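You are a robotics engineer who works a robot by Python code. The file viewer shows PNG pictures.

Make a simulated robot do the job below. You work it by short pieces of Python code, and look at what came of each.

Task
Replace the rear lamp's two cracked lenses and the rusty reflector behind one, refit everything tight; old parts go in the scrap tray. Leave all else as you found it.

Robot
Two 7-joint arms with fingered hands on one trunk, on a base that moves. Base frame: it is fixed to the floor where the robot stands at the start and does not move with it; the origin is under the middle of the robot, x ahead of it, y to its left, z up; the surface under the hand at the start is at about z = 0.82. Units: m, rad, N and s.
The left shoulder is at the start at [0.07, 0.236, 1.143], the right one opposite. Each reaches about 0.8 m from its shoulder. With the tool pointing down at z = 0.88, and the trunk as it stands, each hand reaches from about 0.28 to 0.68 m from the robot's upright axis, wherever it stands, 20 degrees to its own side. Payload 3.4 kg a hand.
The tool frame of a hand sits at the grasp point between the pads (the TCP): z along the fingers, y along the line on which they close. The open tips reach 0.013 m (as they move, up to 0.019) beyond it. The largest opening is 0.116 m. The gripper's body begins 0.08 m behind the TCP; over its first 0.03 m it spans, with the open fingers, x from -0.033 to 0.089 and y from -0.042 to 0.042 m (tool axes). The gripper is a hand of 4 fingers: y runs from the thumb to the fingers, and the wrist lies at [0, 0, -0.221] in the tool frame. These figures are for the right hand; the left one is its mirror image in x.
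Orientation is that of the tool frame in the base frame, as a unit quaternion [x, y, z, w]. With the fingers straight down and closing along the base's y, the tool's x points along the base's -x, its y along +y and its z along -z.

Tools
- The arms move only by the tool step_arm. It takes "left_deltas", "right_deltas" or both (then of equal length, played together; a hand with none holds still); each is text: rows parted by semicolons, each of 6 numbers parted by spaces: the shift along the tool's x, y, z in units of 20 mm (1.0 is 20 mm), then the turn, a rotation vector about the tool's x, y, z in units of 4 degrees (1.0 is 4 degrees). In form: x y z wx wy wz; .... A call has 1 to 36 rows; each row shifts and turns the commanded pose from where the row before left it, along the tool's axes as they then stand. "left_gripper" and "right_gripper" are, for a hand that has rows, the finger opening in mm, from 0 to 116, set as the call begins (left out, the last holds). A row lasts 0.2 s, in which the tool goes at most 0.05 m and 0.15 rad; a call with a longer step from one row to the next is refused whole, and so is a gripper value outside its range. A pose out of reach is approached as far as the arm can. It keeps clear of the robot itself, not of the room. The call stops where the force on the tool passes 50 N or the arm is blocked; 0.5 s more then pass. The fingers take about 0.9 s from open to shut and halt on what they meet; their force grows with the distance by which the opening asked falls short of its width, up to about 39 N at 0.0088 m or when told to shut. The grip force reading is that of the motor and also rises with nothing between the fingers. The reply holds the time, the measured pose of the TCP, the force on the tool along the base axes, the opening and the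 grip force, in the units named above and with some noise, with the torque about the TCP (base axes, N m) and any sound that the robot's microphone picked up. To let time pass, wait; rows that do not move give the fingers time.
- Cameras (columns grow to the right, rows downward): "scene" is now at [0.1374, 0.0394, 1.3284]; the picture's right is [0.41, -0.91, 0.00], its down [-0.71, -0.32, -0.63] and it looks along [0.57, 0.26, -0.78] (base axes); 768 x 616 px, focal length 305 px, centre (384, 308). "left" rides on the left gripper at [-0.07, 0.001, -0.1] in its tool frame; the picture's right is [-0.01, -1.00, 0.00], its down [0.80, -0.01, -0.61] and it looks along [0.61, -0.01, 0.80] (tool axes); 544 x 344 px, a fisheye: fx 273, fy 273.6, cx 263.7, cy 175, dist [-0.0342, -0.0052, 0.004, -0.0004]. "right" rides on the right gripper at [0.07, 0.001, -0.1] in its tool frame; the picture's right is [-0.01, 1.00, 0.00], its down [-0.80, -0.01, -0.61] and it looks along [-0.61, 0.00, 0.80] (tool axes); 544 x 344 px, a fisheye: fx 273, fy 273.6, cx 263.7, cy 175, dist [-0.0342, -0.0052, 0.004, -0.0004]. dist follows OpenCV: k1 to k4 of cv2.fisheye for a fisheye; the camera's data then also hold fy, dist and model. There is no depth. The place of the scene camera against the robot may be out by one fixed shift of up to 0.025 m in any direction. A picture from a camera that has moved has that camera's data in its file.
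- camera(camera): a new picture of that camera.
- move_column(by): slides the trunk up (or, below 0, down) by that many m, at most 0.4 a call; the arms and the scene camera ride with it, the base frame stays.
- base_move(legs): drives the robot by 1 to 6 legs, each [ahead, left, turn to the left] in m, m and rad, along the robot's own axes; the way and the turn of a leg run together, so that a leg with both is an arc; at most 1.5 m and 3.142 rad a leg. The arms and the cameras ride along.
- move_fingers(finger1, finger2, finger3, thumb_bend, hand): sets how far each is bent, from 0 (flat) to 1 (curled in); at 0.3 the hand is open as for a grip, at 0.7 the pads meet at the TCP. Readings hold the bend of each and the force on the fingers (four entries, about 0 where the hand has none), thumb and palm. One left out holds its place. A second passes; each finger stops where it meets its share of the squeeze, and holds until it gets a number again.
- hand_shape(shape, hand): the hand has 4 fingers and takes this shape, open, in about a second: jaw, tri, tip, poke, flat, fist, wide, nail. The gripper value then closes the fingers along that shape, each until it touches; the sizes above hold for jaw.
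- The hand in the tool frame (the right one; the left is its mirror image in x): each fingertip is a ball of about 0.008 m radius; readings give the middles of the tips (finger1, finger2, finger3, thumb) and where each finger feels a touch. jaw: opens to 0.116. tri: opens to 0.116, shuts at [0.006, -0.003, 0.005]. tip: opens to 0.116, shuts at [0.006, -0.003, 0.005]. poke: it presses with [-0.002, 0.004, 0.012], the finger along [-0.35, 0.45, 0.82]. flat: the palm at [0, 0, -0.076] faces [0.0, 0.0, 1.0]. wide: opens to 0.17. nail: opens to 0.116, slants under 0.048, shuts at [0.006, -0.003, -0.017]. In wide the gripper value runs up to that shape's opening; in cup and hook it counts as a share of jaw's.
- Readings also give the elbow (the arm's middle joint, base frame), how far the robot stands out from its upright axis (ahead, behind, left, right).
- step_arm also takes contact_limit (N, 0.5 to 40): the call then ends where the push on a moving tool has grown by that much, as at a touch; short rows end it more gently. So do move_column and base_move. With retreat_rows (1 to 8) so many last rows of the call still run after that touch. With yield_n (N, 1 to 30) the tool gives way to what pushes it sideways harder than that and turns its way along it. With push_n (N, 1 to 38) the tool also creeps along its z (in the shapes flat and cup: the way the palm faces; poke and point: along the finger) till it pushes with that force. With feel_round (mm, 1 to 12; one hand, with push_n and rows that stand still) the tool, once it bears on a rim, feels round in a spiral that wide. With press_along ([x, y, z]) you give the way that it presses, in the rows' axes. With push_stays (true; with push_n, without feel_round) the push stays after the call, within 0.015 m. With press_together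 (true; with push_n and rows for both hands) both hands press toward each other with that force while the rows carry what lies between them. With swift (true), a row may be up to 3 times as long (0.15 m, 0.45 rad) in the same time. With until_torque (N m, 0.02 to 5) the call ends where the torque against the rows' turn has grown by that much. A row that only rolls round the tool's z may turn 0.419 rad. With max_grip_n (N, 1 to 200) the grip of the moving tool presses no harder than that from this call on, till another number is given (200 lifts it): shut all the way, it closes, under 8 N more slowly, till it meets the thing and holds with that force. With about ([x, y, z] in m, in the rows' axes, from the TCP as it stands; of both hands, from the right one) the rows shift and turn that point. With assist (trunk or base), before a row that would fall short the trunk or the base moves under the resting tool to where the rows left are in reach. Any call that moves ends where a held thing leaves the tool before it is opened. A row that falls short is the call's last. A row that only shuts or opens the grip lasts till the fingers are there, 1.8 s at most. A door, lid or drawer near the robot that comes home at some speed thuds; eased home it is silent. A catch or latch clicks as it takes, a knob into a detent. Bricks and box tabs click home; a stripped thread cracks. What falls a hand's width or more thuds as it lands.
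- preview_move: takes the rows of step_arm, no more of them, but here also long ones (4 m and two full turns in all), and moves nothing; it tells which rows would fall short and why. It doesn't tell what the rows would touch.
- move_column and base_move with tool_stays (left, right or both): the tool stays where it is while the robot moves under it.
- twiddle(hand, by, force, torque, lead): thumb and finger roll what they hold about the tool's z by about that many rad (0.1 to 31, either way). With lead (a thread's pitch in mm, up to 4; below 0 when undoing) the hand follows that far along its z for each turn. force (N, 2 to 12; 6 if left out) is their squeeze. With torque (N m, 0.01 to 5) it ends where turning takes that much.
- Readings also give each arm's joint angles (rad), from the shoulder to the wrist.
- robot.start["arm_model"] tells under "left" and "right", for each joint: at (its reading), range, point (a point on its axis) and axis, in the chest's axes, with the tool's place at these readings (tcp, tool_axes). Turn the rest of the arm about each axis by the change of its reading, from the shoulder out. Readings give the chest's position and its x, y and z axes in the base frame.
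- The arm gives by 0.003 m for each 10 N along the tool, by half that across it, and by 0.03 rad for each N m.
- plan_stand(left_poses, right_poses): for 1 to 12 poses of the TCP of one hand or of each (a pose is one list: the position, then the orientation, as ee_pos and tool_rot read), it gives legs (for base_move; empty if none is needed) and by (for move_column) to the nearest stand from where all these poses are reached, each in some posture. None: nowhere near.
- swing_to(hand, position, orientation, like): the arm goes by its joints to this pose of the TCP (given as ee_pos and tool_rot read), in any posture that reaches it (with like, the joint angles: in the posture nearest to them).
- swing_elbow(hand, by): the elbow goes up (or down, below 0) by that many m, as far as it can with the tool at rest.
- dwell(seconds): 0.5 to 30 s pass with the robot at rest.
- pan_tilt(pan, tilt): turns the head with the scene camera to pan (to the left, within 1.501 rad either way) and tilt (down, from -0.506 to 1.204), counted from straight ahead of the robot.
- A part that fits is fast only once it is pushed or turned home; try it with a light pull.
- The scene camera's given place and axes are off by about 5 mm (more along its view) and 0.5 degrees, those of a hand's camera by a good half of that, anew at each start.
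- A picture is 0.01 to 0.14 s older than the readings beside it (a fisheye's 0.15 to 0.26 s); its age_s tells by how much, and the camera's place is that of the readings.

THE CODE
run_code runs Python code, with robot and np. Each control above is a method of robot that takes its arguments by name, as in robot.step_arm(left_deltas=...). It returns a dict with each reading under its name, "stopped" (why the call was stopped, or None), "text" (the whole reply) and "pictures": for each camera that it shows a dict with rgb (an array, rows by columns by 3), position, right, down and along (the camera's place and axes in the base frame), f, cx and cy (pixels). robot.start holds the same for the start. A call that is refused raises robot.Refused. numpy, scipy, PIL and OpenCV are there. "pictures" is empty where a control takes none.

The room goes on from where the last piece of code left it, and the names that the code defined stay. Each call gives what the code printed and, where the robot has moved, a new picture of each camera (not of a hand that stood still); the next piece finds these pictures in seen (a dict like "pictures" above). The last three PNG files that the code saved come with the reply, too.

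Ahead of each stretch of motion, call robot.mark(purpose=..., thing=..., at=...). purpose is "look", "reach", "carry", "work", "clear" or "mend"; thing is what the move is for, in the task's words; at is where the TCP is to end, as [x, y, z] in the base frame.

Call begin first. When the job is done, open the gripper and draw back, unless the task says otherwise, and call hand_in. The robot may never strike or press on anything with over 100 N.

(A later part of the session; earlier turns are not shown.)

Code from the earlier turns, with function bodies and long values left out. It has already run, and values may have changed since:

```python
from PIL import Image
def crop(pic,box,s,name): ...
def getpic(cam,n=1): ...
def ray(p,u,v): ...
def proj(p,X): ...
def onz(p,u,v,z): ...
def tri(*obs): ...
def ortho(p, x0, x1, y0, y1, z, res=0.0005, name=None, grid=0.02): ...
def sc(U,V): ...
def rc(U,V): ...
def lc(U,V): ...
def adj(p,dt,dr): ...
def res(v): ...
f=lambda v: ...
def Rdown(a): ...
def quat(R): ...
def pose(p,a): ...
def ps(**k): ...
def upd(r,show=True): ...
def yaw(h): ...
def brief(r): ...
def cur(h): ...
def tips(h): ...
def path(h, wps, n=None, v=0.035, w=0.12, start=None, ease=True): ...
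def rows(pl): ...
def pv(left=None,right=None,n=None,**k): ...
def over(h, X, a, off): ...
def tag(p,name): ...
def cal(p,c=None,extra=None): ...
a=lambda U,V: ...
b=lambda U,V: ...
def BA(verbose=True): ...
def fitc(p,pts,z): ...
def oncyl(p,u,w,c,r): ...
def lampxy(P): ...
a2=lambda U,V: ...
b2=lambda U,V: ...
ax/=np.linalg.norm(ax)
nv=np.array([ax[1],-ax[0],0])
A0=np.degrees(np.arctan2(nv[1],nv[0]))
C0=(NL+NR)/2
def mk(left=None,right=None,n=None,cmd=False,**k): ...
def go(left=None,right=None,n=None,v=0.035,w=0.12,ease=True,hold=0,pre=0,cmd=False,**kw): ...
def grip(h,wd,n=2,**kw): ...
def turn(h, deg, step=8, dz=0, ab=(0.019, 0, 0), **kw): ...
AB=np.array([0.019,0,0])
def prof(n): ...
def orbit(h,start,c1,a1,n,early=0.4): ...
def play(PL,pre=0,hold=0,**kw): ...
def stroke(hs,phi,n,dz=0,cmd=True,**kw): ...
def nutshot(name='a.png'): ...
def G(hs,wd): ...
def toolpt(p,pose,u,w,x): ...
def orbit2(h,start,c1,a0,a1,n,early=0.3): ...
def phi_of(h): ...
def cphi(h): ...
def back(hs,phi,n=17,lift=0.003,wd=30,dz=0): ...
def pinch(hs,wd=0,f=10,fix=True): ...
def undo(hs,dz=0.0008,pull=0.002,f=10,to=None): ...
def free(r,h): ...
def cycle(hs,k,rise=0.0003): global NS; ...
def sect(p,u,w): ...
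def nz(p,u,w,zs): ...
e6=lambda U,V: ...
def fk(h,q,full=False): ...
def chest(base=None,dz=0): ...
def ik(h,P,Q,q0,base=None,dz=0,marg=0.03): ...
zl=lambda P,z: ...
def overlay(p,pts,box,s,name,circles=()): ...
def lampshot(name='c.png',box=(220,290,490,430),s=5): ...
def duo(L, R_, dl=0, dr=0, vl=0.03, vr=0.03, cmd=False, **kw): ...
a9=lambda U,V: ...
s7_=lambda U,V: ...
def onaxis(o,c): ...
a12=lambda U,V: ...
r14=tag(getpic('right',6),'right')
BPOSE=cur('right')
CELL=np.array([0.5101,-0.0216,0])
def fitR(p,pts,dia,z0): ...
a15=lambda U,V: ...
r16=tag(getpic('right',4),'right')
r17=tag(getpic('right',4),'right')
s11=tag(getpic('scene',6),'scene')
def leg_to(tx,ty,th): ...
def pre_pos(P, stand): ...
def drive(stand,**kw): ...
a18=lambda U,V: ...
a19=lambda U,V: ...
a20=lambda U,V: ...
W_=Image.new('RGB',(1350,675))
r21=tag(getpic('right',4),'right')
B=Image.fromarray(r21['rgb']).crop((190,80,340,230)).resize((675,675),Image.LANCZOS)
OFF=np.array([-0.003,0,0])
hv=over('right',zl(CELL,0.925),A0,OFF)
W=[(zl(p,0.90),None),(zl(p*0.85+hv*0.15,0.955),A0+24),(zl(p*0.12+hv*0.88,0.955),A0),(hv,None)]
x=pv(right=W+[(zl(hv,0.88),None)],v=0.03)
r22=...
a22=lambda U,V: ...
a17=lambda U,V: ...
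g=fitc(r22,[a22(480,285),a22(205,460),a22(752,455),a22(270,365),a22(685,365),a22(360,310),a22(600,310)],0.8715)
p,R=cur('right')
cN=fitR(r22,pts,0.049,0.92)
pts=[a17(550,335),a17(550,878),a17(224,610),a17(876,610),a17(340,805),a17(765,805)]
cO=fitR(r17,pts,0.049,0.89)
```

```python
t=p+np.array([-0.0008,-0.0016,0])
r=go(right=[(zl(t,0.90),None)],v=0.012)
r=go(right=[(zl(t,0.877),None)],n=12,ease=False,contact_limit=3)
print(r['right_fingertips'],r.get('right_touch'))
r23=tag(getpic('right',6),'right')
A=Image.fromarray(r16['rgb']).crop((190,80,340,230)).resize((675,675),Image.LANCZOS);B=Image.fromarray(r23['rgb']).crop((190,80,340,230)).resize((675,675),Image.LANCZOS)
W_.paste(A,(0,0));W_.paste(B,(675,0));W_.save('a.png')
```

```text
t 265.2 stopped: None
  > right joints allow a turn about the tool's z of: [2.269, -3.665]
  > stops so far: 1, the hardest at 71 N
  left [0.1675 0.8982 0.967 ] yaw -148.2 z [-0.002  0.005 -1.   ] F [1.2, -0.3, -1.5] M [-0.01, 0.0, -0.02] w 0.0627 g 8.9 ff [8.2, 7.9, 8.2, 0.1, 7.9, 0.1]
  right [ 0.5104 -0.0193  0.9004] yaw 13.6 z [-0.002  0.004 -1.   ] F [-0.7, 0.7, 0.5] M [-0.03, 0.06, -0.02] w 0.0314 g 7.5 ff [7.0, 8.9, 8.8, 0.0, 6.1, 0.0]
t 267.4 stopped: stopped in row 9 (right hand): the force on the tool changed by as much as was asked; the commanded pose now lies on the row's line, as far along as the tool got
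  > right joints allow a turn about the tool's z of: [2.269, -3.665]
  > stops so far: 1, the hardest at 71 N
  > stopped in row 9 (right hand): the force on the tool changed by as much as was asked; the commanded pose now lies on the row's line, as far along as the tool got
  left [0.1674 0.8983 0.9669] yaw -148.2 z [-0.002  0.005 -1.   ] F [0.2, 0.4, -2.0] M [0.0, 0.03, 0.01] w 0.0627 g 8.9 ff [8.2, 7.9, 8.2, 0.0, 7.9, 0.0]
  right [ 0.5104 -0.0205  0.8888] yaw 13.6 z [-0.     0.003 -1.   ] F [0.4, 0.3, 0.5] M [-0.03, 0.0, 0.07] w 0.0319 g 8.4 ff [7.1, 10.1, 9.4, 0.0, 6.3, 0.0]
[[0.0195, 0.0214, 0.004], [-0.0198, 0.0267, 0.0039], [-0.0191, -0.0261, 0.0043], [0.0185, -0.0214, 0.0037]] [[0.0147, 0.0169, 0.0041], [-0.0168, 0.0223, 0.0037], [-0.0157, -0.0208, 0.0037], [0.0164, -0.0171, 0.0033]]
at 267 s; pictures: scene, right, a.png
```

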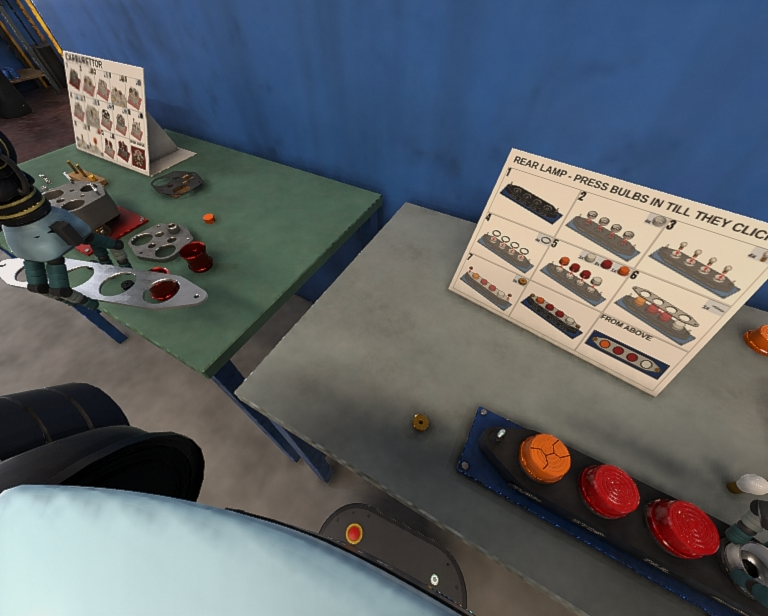

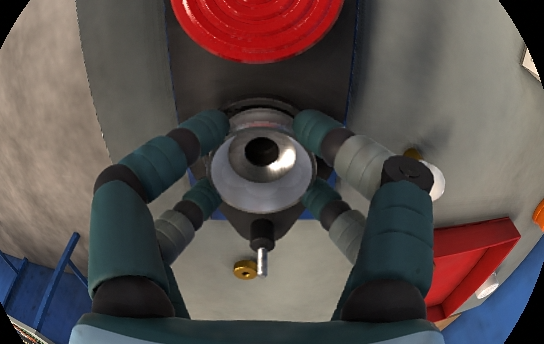

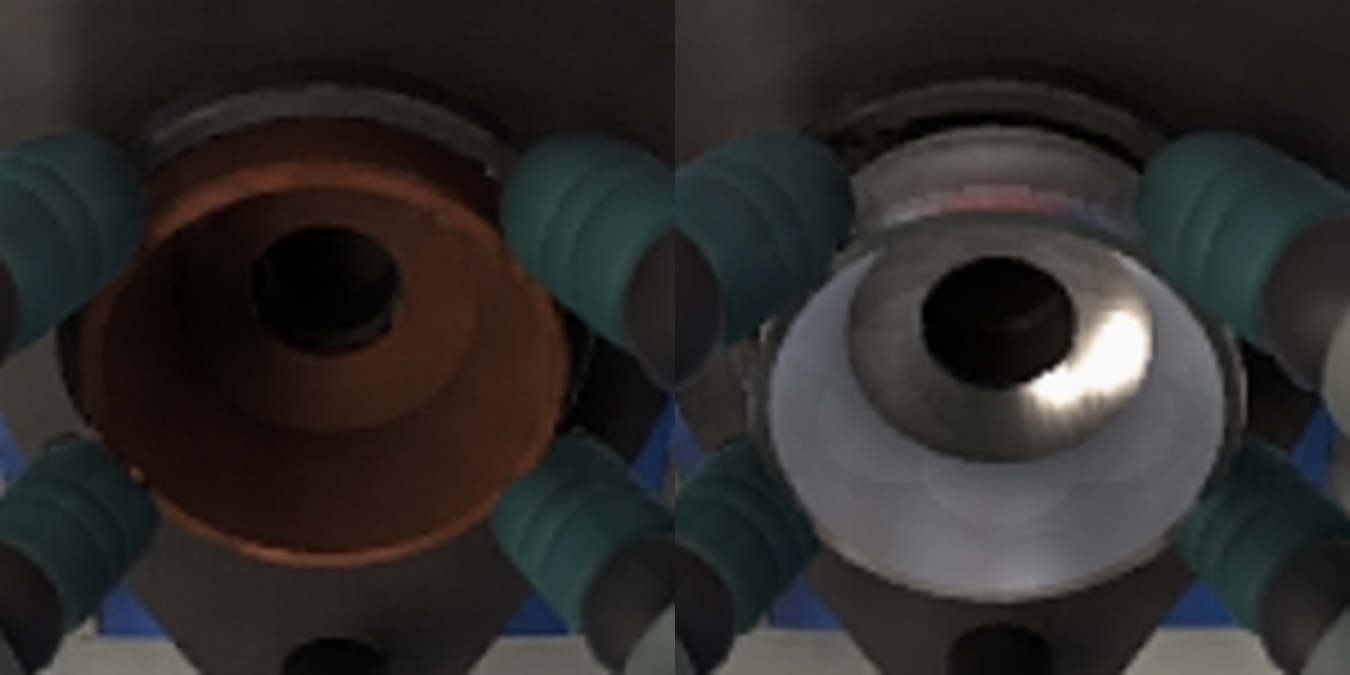

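```python
def bright(p,box,s,gam=0.55):
    im=(255*(p['rgb']/255.)**gam).astype(np.uint8);im=Image.fromarray(im).crop(box);return im.resize((int(im.width*s),int(im.height*s)),Image.LANCZOS)
def side(ims,name):
    W_=Image.new('RGB',(sum(i.width for i in ims),max(i.height for i in ims)));x=0
    for i in ims:W_.paste(i,(x,0));x+=i.width
    W_.save(name)
side([bright(r16,(190,50,340,290),5),bright(r23,(190,50,340,290),5)],'a.png')
side([bright(r22,(200,65,325,170),6.5),bright(s11,(395,340,445,390),14)],'b.png')
```

```text
at 267 s; pictures: a.png, b.png
```

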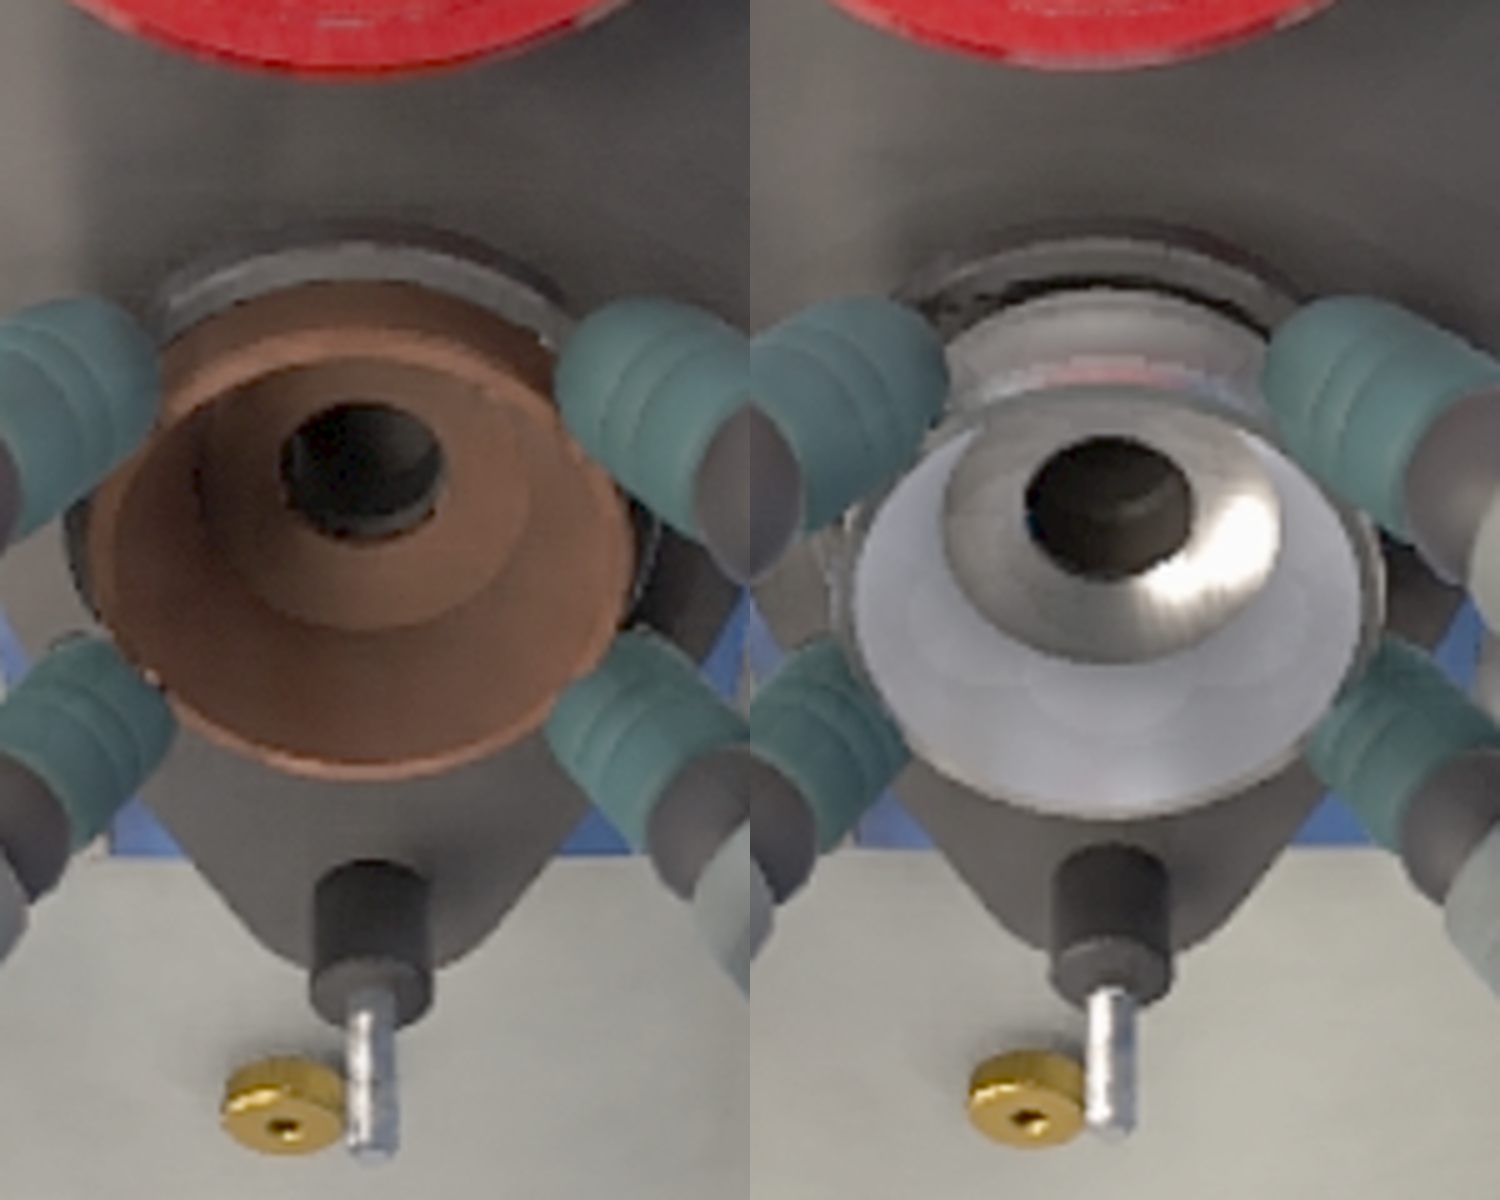

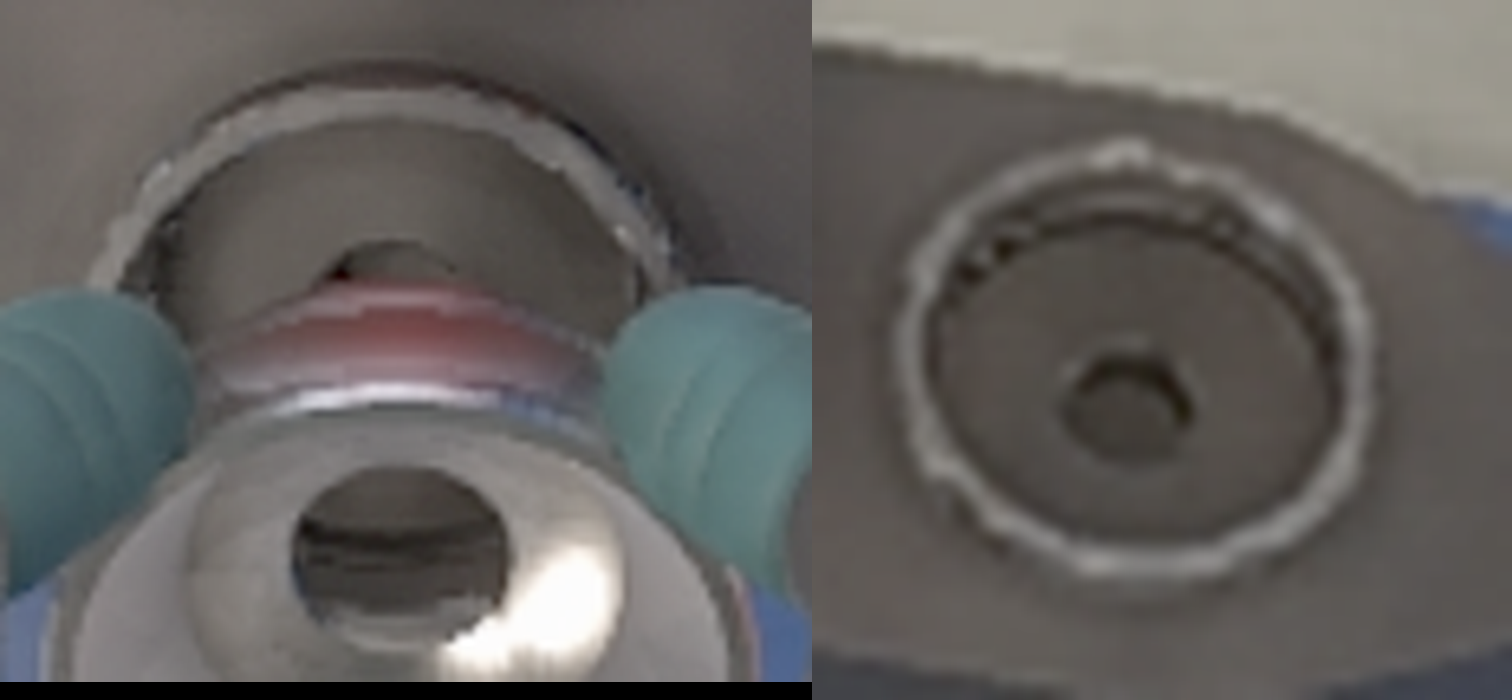

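```python
f16=lambda U,V:(r16,190+U/5,50+V/5);f23=lambda U,V:(r23,190+(U-750)/5,50+V/5)
def sn(P):P=np.array(P)[:2]-C0[:2];return np.round([P@ax[:2],P@nv[:2]],4)
for nm,f,d in[('old',f16,dict(rim=[(362,330),(362,782),(88,560),(636,560),(180,720),(545,720)],hole=[(362,400),(281,472),(444,472),(362,545)],post=(371,858),top=(372,992),stud=(374,1155),gas=(362,243))),
              ('new',f23,dict(rim=[(1110,368),(1110,820),(833,600),(1386,600),(915,750),(1305,750)],hole=[(1108,434),(1025,507),(1193,507),(1108,581)],post=(1112,843),top=(1112,972),stud=(1113,1132),gas=(1110,238)))]:
    pic=f(0,0)[0];c=fitR(pic,[f(*x) for x in d['rim']],0.049,0.885);h=fitc(pic,[f(*x) for x in d['hole']],c[2]-0.018)
    print(nm,'rim',sn(c),c[2],'hole',sn(h[0]),h[1],'post foot',sn(onz(cal(pic),*f(*d['post'])[1:],0.865)),'post top',sn(onz(cal(pic),*f(*d['top'])[1:],0.884)),'stud',sn(onz(cal(pic),*f(*d['stud'])[1:],0.901)),'gas',sn(onz(cal(pic),*f(*d['gas'])[1:],0.8715)))
```

```text
old rim [-0.1176 -0.0011] 0.8830808080808081 hole [-0.1176 -0.0012] 0.0166 post foot [-0.1735 -0.0008] post top [-0.1764 -0.0006] stud [-0.186  -0.0005] gas [-0.0902 -0.0009]
new rim [-0.1189 -0.0004] 0.8895098039215686 hole [-0.1189 -0.0006] 0.0169 post foot [-0.1728 -0.0009] post top [-0.1753 -0.0007] stud [-0.1845 -0.0006] gas [-0.0903 -0.0001]
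at 267 s; pictures: none, as the robot has not moved
```

```python
p,R=cur('right');t=p+ax*0.002-nv*0.0006
r=go(right=[(t+[0,0,0.0008],None)],n=2,ease=False)
r=go(right=[(zl(t,0.877),None)],n=8,ease=False,contact_limit=3.5,cmd=True)
print(r['right_fingertips'],r.get('right_touch'))
r23=tag(getpic('right',6),'right');side([bright(r16,(190,50,340,290),5),bright(r23,(190,50,340,290),5)],'a.png')
```

```text
t 268.6 stopped: None
  > right joints allow a turn about the tool's z of: [2.269, -3.665]
  > stops so far: 1, the hardest at 71 N
  left [0.1675 0.8982 0.9671] yaw -148.2 z [-0.002  0.005 -1.   ] F [-0.2, 0.5, -2.7] M [0.01, -0.02, -0.02] w 0.0627 g 8.9 ff [8.2, 7.8, 8.3, 0.0, 8.0, 0.0]
  right [ 0.5089 -0.0182  0.8901] yaw 13.6 z [-0.002  0.004 -1.   ] F [0.0, 0.7, -1.0] M [-0.02, 0.0, 0.07] w 0.032 g 7.8 ff [6.9, 9.9, 9.8, 0.0, 7.2, 0.0]
t 270.0 stopped: stopped in row 5 (right hand): the force on the tool changed by as much as was asked; the commanded pose now lies on the row's line, as far along as the tool got
  > right joints allow a turn about the tool's z of: [2.269, -3.665]
  > stops so far: 1, the hardest at 71 N
  > stopped in row 5 (right hand): the force on the tool changed by as much as was asked; the commanded pose now lies on the row's line, as far along as the tool got
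  left [0.1675 0.8983 0.967 ] yaw -148.2 z [-0.002  0.005 -1.   ] F [0.3, 0.1, -1.6] M [0.03, 0.01, 0.0] w 0.0627 g 8.8 ff [8.2, 7.9, 8.3, 0.0, 7.9, 0.0]
  right [ 0.5089 -0.0175  0.8871] yaw 13.6 z [-0.001  0.006 -1.   ] F [0.1, 0.3, 0.2] M [0.03, -0.05, -0.03] w 0.0324 g 8.4 ff [7.7, 9.9, 9.7, 0.1, 7.3, 0.0]
[[0.0195, 0.0214, 0.004], [-0.0198, 0.0267, 0.0039], [-0.0191, -0.0261, 0.0043], [0.0185, -0.0214, 0.0037]] [[0.0145, 0.0177, 0.0052], [-0.0175, 0.0221, 0.004], [-0.0163, -0.022, 0.0033], [0.0155, -0.0163, 0.0032]]
at 270 s; pictures: scene, a.png
```

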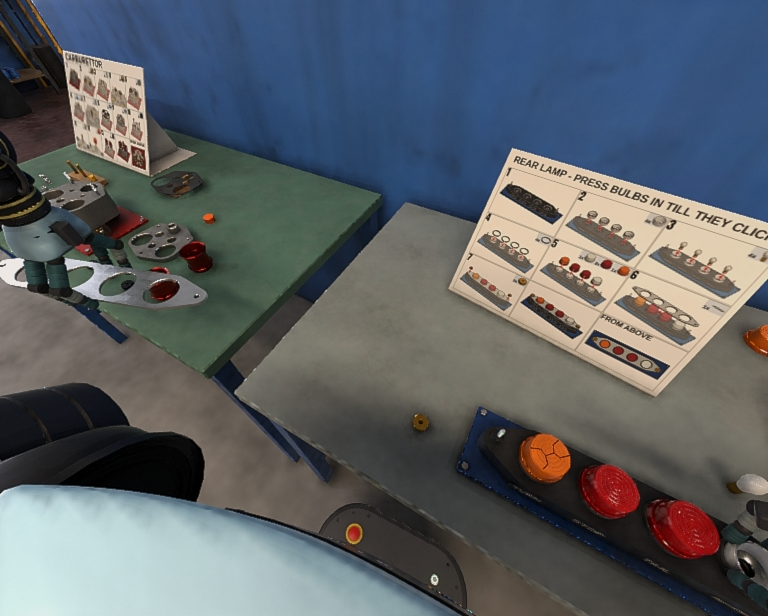

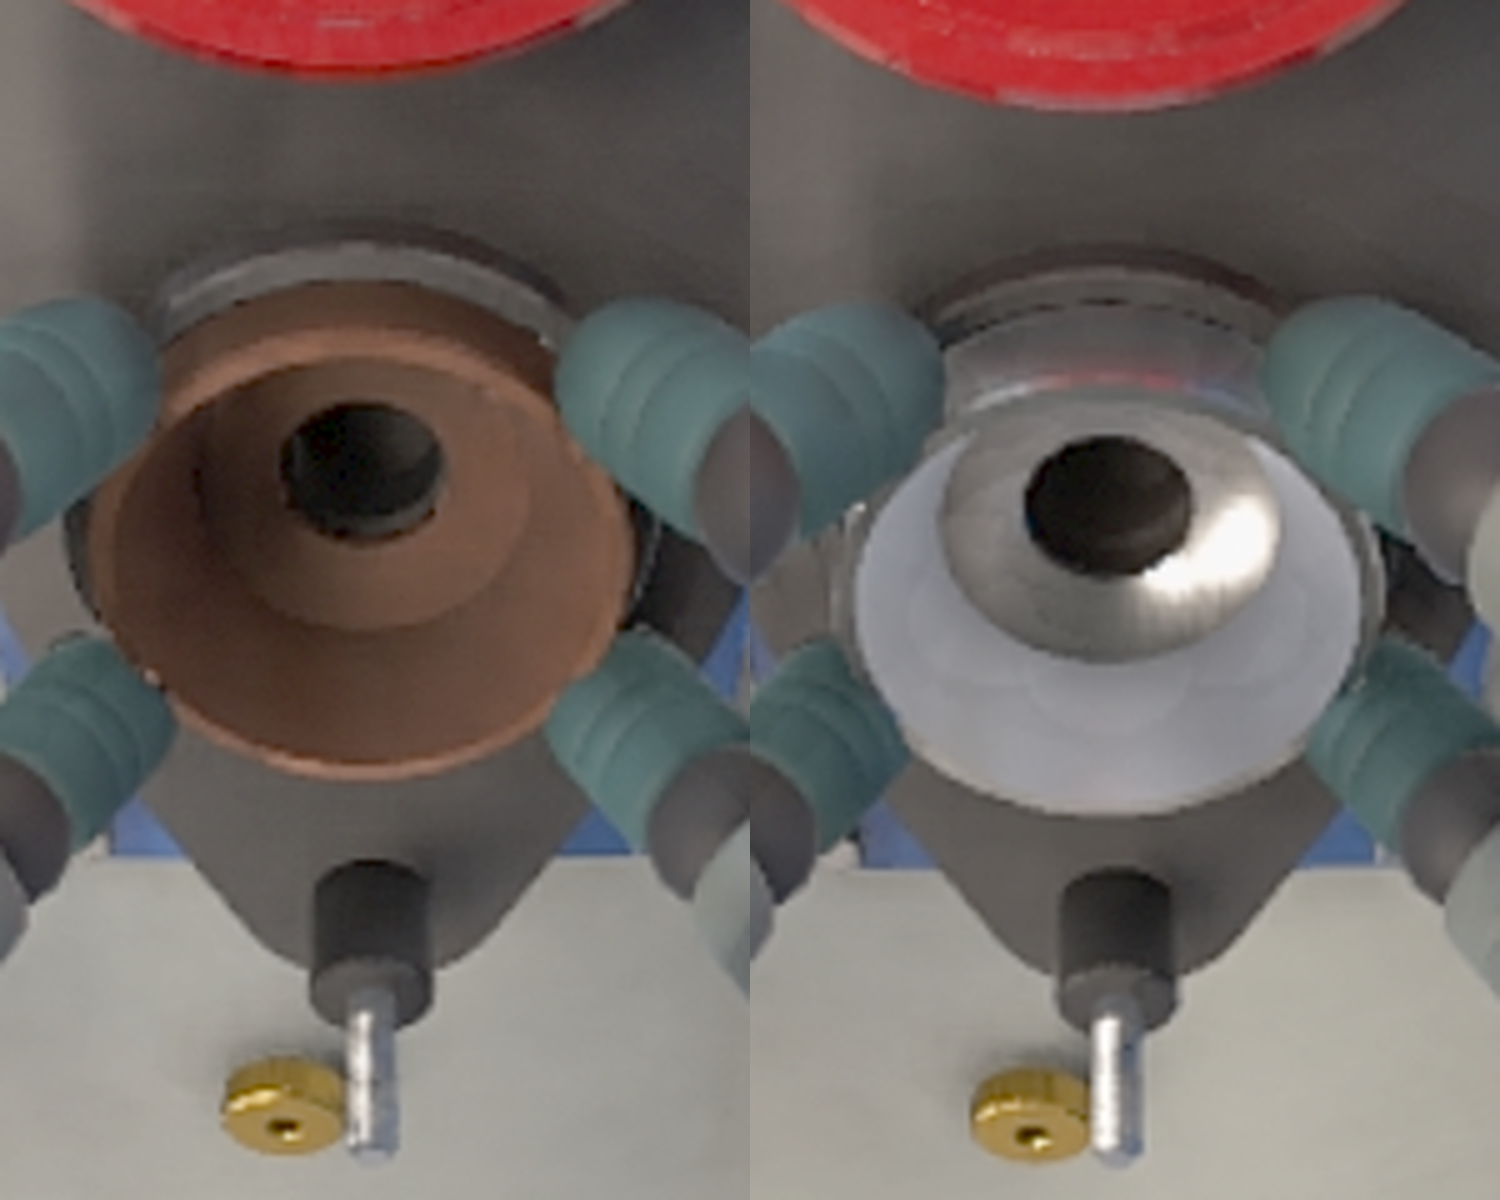

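```python
f23=lambda U,V:(r23,190+(U-750)/5,50+V/5)
def meas(f,d):
    pic=f(0,0)[0];c=fitR(pic,[f(*x) for x in d['rim']],0.049,0.885);h=fitc(pic,[f(*x) for x in d['hole']],c[2]-0.018)
    print('rim',sn(c),c[2],'hole',sn(h[0]),h[1],'post foot',sn(onz(cal(pic),*f(*d['post'])[1:],0.865)),'post top',sn(onz(cal(pic),*f(*d['top'])[1:],0.884)),'stud',sn(onz(cal(pic),*f(*d['stud'])[1:],0.901)),'gas',sn(onz(cal(pic),*f(*d['gas'])[1:],0.8715)))
meas(f23,dict(rim=[(1108,367),(1110,816),(832,600),(1386,600),(915,748),(1305,748)],hole=[(1107,434),(1024,506),(1192,506),(1107,578)],post=(1117,868),top=(1118,997),stud=(1118,1158),gas=(1110,265)))
print([sn(t) for t in tips('right')],tips('right')[:,2])
```

```text
rim [-0.1165 -0.    ] 0.8885294117647059 hole [-0.1165 -0.0002] 0.0167 post foot [-0.1743  0.0001] post top [-0.1769  0.0003] stud [-0.187   0.0003] gas [-0.0903  0.0003]
[array([-0.0961,  0.0212]), array([-0.1354,  0.0266]), array([-0.1348, -0.0262]), array([-0.0972, -0.0216])] [0.8832 0.8831 0.8827 0.8835]
at 270 s; pictures: none, as the robot has not moved
```

```python
p,R=cur('right');t=p-ax*0.0015
r=go(right=[(t+[0,0,-0.0006],None)],n=3,ease=False,hold=2)
print(r.get('right_mean force'))
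r=go(right=[(zl(t,0.879),None)],n=7,ease=False,contact_limit=4,cmd=True)
print(r['right_fingertips'],r.get('right_touch'))
r23=tag(getpic('right',6),'right');side([bright(r16,(190,50,340,290),5),bright(r23,(190,50,340,290),5)],'a.png')
```

```text
t 271.7 stopped: None
  > right joints allow a turn about the tool's z of: [2.269, -3.665]
  > stops so far: 1, the hardest at 71 N
  left [0.1673 0.8986 0.9668] yaw -148.2 z [-0.002  0.005 -1.   ] F [-0.1, -0.1, -1.6] M [0.03, 0.02, 0.0] w 0.0627 g 9.0 ff [8.2, 7.9, 8.2, 0.1, 7.9, 0.1]
  right [ 0.5102 -0.0173  0.8865] yaw 13.6 z [-0.002  0.004 -1.   ] F [-0.1, 1.4, 2.6] M [0.09, 0.01, 0.0] w 0.0324 g 7.7 ff [8.9, 9.6, 9.6, 0.0, 8.7, 0.0]
[-0.12, 2.02, 2.37]
t 272.9 stopped: stopped in row 4 (right hand): the force on the tool changed by as much as was asked; the commanded pose now lies on the row's line, as far along as the tool got
  > right joints allow a turn about the tool's z of: [2.269, -3.665]
  > stops so far: 1, the hardest at 71 N
  > stopped in row 4 (right hand): the force on the tool changed by as much as was asked; the commanded pose now lies on the row's line, as far along as the tool got
  left [0.1675 0.8983 0.967 ] yaw -148.2 z [-0.002  0.005 -1.   ] F [0.2, -0.3, -2.7] M [0.0, 0.04, 0.01] w 0.0627 g 9.0 ff [8.2, 7.8, 8.2, 0.0, 7.9, 0.0]
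  right [ 0.5105 -0.019   0.8858] yaw 13.6 z [-0.002  0.004 -1.   ] F [-0.1, 0.3, 1.5] M [0.0, -0.02, 0.0] w 0.0321 g 7.7 ff [7.4, 9.1, 9.2, 0.0, 6.8, 0.0]
[[0.0195, 0.0214, 0.004], [-0.0198, 0.0267, 0.0039], [-0.0192, -0.0271, 0.0047], [0.0185, -0.0214, 0.0037]] [[0.0153, 0.0175, 0.0052], [-0.0165, 0.0223, 0.0038], [-0.0157, -0.0219, 0.0053], [0.0147, -0.0177, 0.0054]]
at 273 s; pictures: scene, a.png
```

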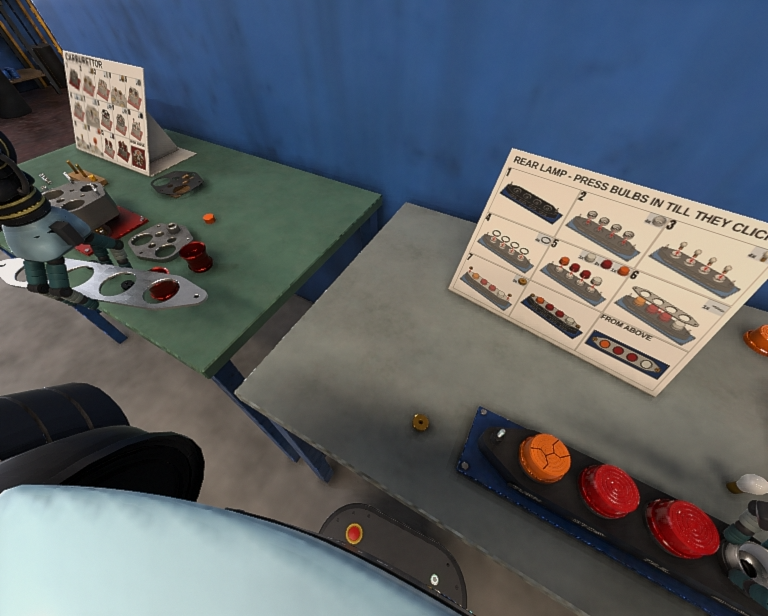

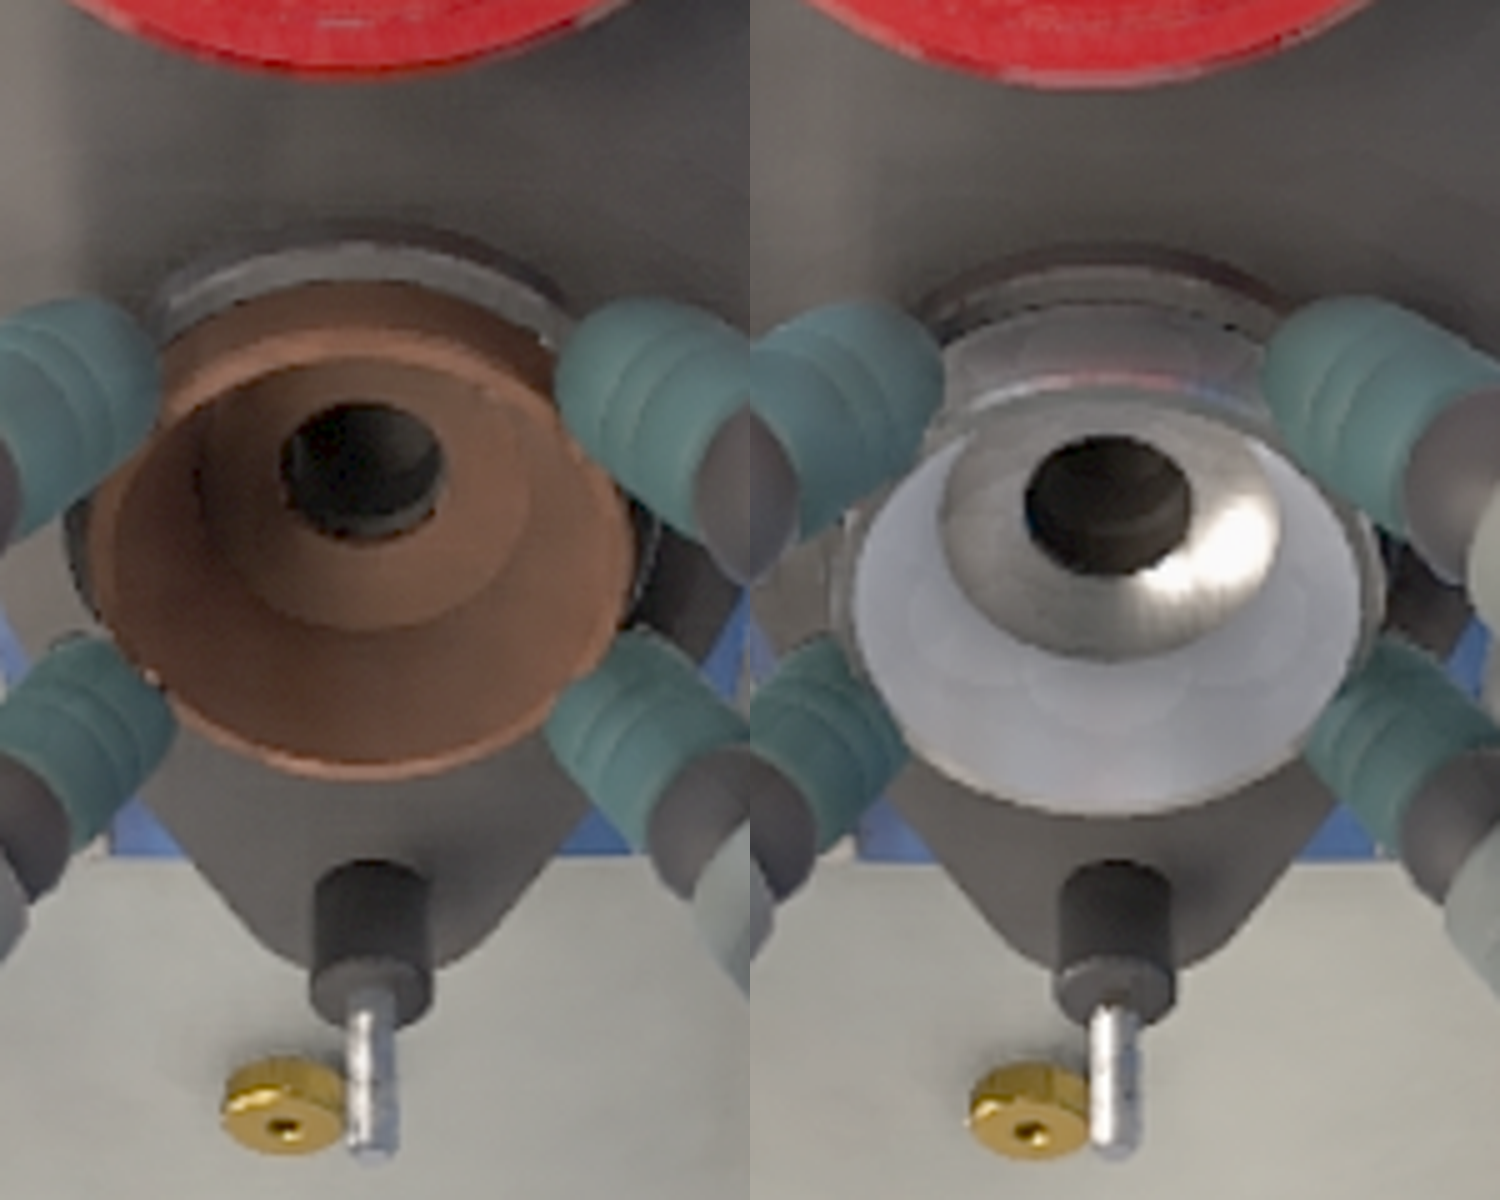

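```python
p,R=cur('right')
robot.mark(purpose='clear',thing='new reflector',at=zl(p,0.925).tolist())
r=go(right=[(zl(p,0.889),None),(zl(p+ax*0.0005,0.925),None)],pre=3,v=0.012,right_gripper=52)
r24=tag(getpic('right',6),'right');overlay(r24,[],(190,30,340,190),7,'a.png',[(zl(CELL,0.881),0.0245),(zl(CELL,0.8715),0.03)])
s14=tag(getpic('scene',6),'scene');crop(s14,(660,460,768,616),7,'b.png')
```

```text
t 275.7 stopped: None
  > right joints allow a turn about the tool's z of: [2.269, -3.491]
  > stops so far: 1, the hardest at 71 N
  left [0.1675 0.8982 0.9671] yaw -148.2 z [-0.002  0.005 -1.   ] F [-0.2, 1.0, -2.3] M [0.01, 0.03, 0.0] w 0.0627 g 8.9 ff [8.2, 7.8, 8.2, 0.1, 8.0, 0.1]
  right [ 0.5094 -0.019   0.9256] yaw 13.6 z [-0.002  0.004 -1.   ] F [0.0, -0.2, -0.4] M [-0.01, -0.01, 0.02] w 0.0524 g 0.1 ff [0.0, 0.0, 0.0, 0.1, 0.0, 0.1]
at 276 s; pictures: scene, right, a.png, b.png
```

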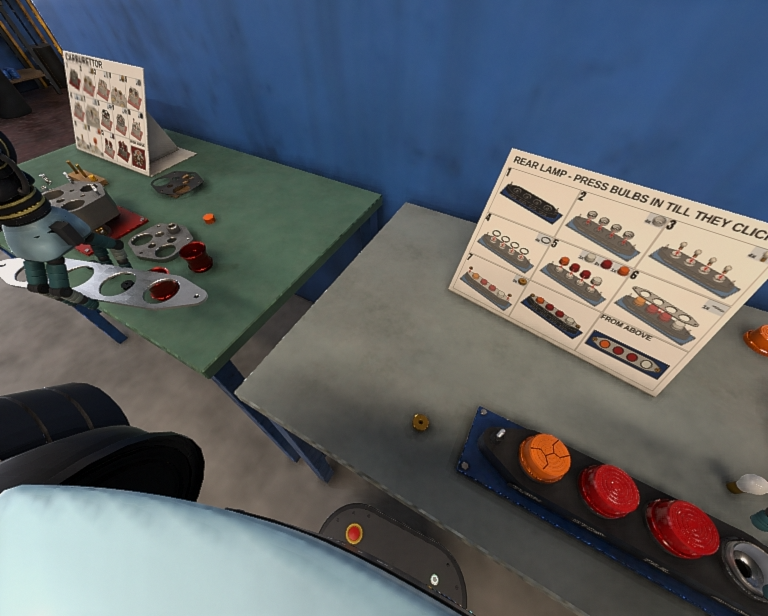

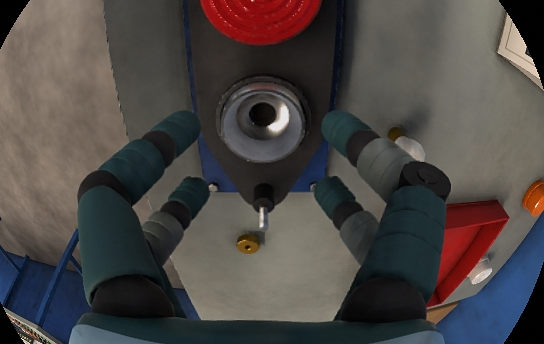

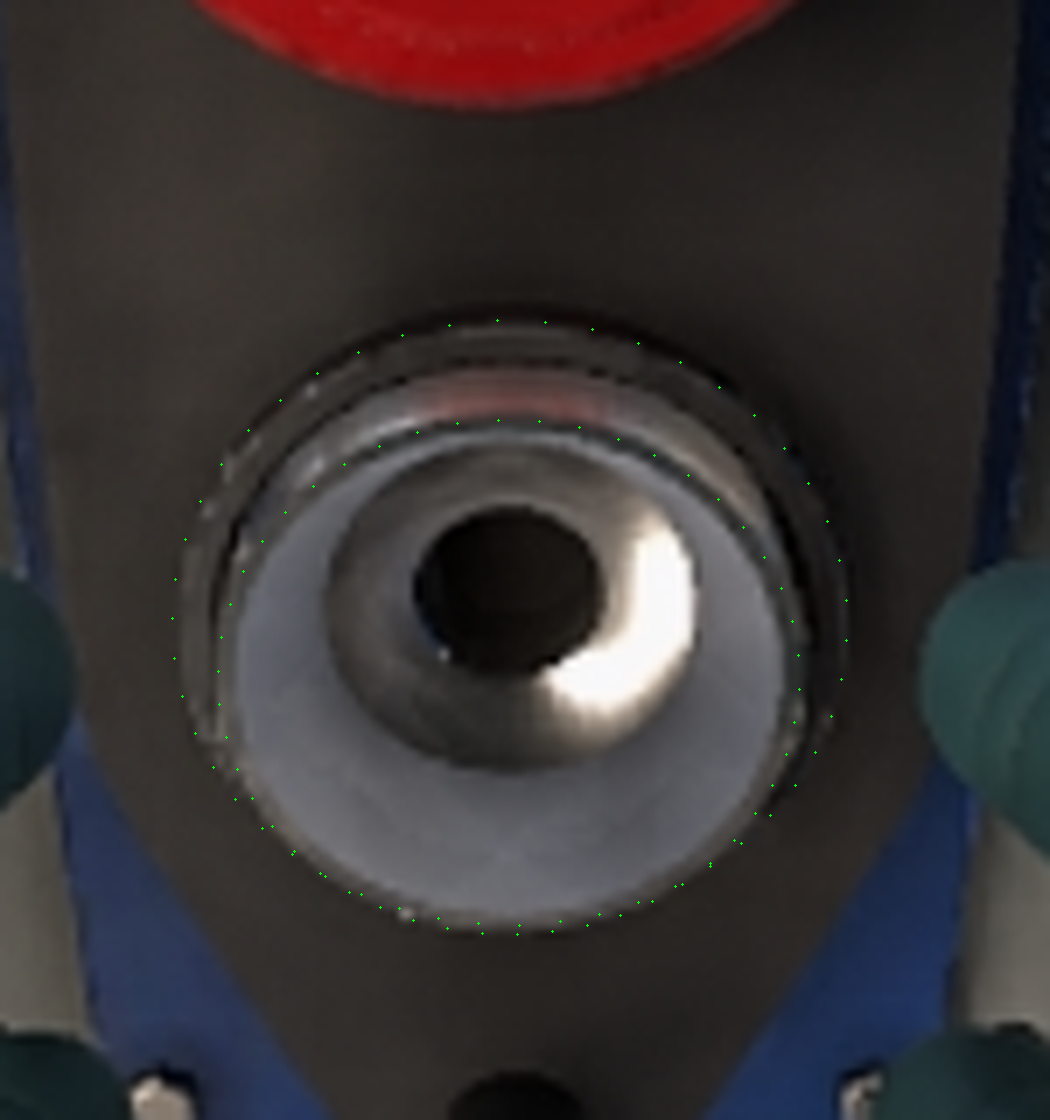

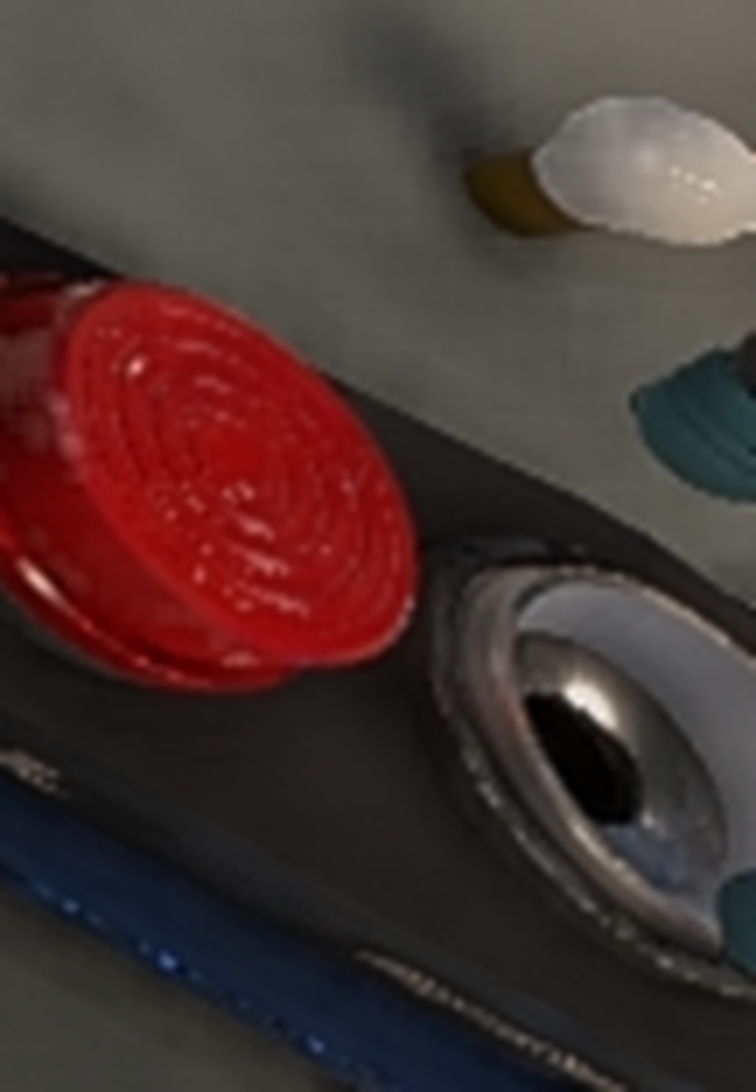

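```python
bp=BPOSE[0]
robot.mark(purpose='reach',thing='bulb',at=bp.tolist())
r=go(right=[(zl(cur('right')[0]*0.2+bp*0.8,0.92),A0),(zl(bp,0.893),None)],v=0.02,right_gripper=38)
r25=tag(getpic('right',6),'right')
bc=zl(bp+BPOSE[1]@AB,0.8595)
overlay(r25,[bc],(200,40,330,160),8,'a.png',[(bc,0.0122),(zl(bc,0.821),0.007)])
```

```text
t 278.2 stopped: None
  > right joints allow a turn about the tool's z of: [2.443, -3.316]
  > stops so far: 1, the hardest at 71 N
  left [0.1678 0.8982 0.967 ] yaw -148.2 z [-0.002  0.005 -1.   ] F [0.5, -0.6, -1.8] M [-0.01, -0.02, -0.04] w 0.0627 g 8.9 ff [8.2, 8.0, 8.2, 0.0, 8.0, 0.0]
  right [ 0.6391 -0.0435  0.8921] yaw 13.6 z [-0.003 -0.    -1.   ] F [0.0, -0.7, 0.0] M [0.01, -0.02, -0.02] w 0.037 g 0.1 ff [0.1, 0.0, 0.1, 0.0, 0.0, 0.1]
at 278 s; pictures: scene, right, a.png
```

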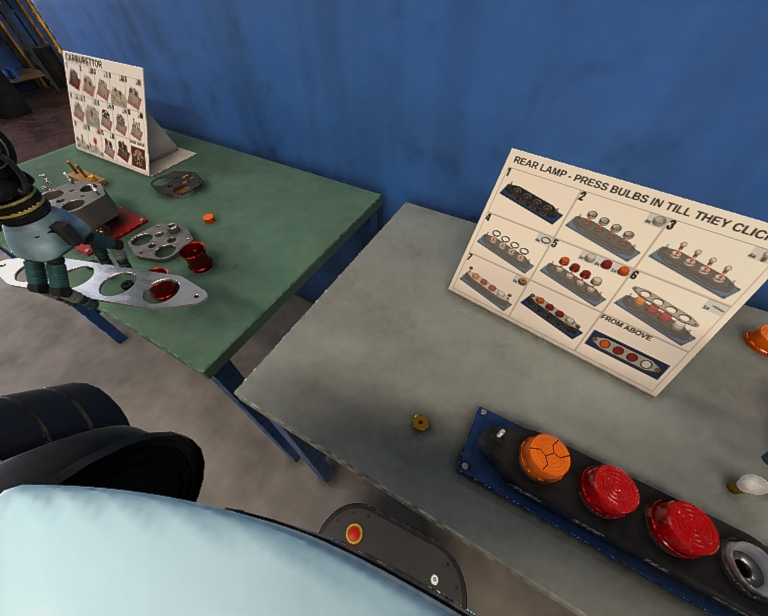

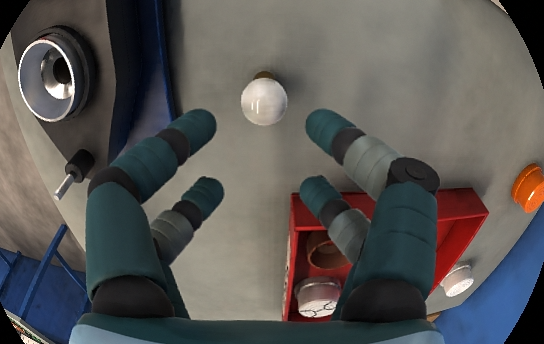

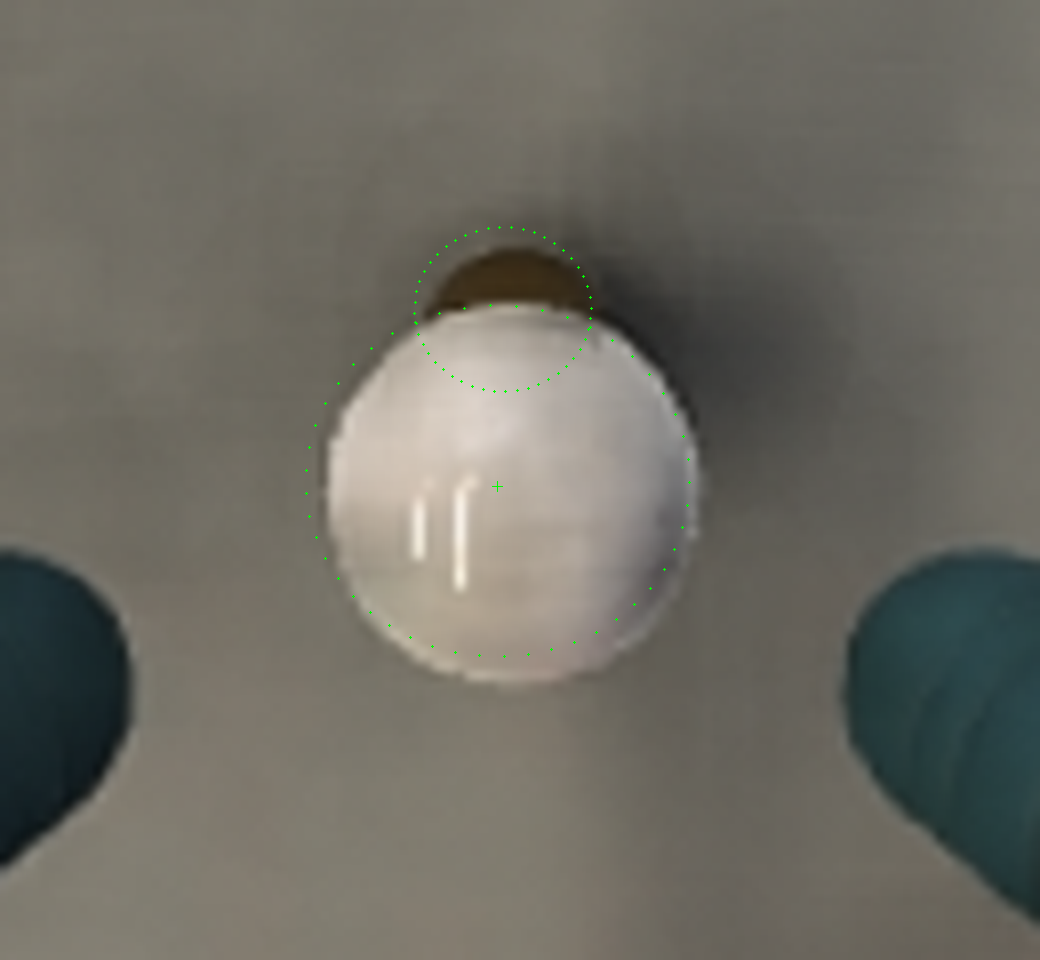

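```python
t=bp+nv*0.0009-ax*0.0006
r=go(right=[(zl(t,0.878),None),(zl(t,0.8645),None)],v=0.01,right_gripper=32)
r26=tag(getpic('right',6),'right')
side([bright(r14,(210,70,315,170),7,1),bright(r26,(210,70,315,170),7,1)],'a.png')
side([bright(r14,(0,20,110,250),5,0.7),bright(r26,(0,20,110,250),5,0.7)],'b.png')
```

```text
t 279.5 stopped: None
  > right joints allow a turn about the tool's z of: [2.443, -3.316]
  > stops so far: 1, the hardest at 71 N
  left [0.1678 0.8982 0.9671] yaw -148.2 z [-0.002  0.005 -1.   ] F [-0.8, -0.1, -2.1] M [0.02, -0.06, -0.04] w 0.0627 g 8.6 ff [8.2, 7.9, 8.2, 0.1, 8.0, 0.0]
  right [ 0.6394 -0.0444  0.8655] yaw 13.6 z [-0.003 -0.    -1.   ] F [-0.2, 0.4, -0.1] M [-0.03, -0.02, 0.04] w 0.032 g 0.0 ff [0.0, 0.0, 0.0, 0.0, 0.0, 0.0]
at 280 s; pictures: scene, right, a.png, b.png
```

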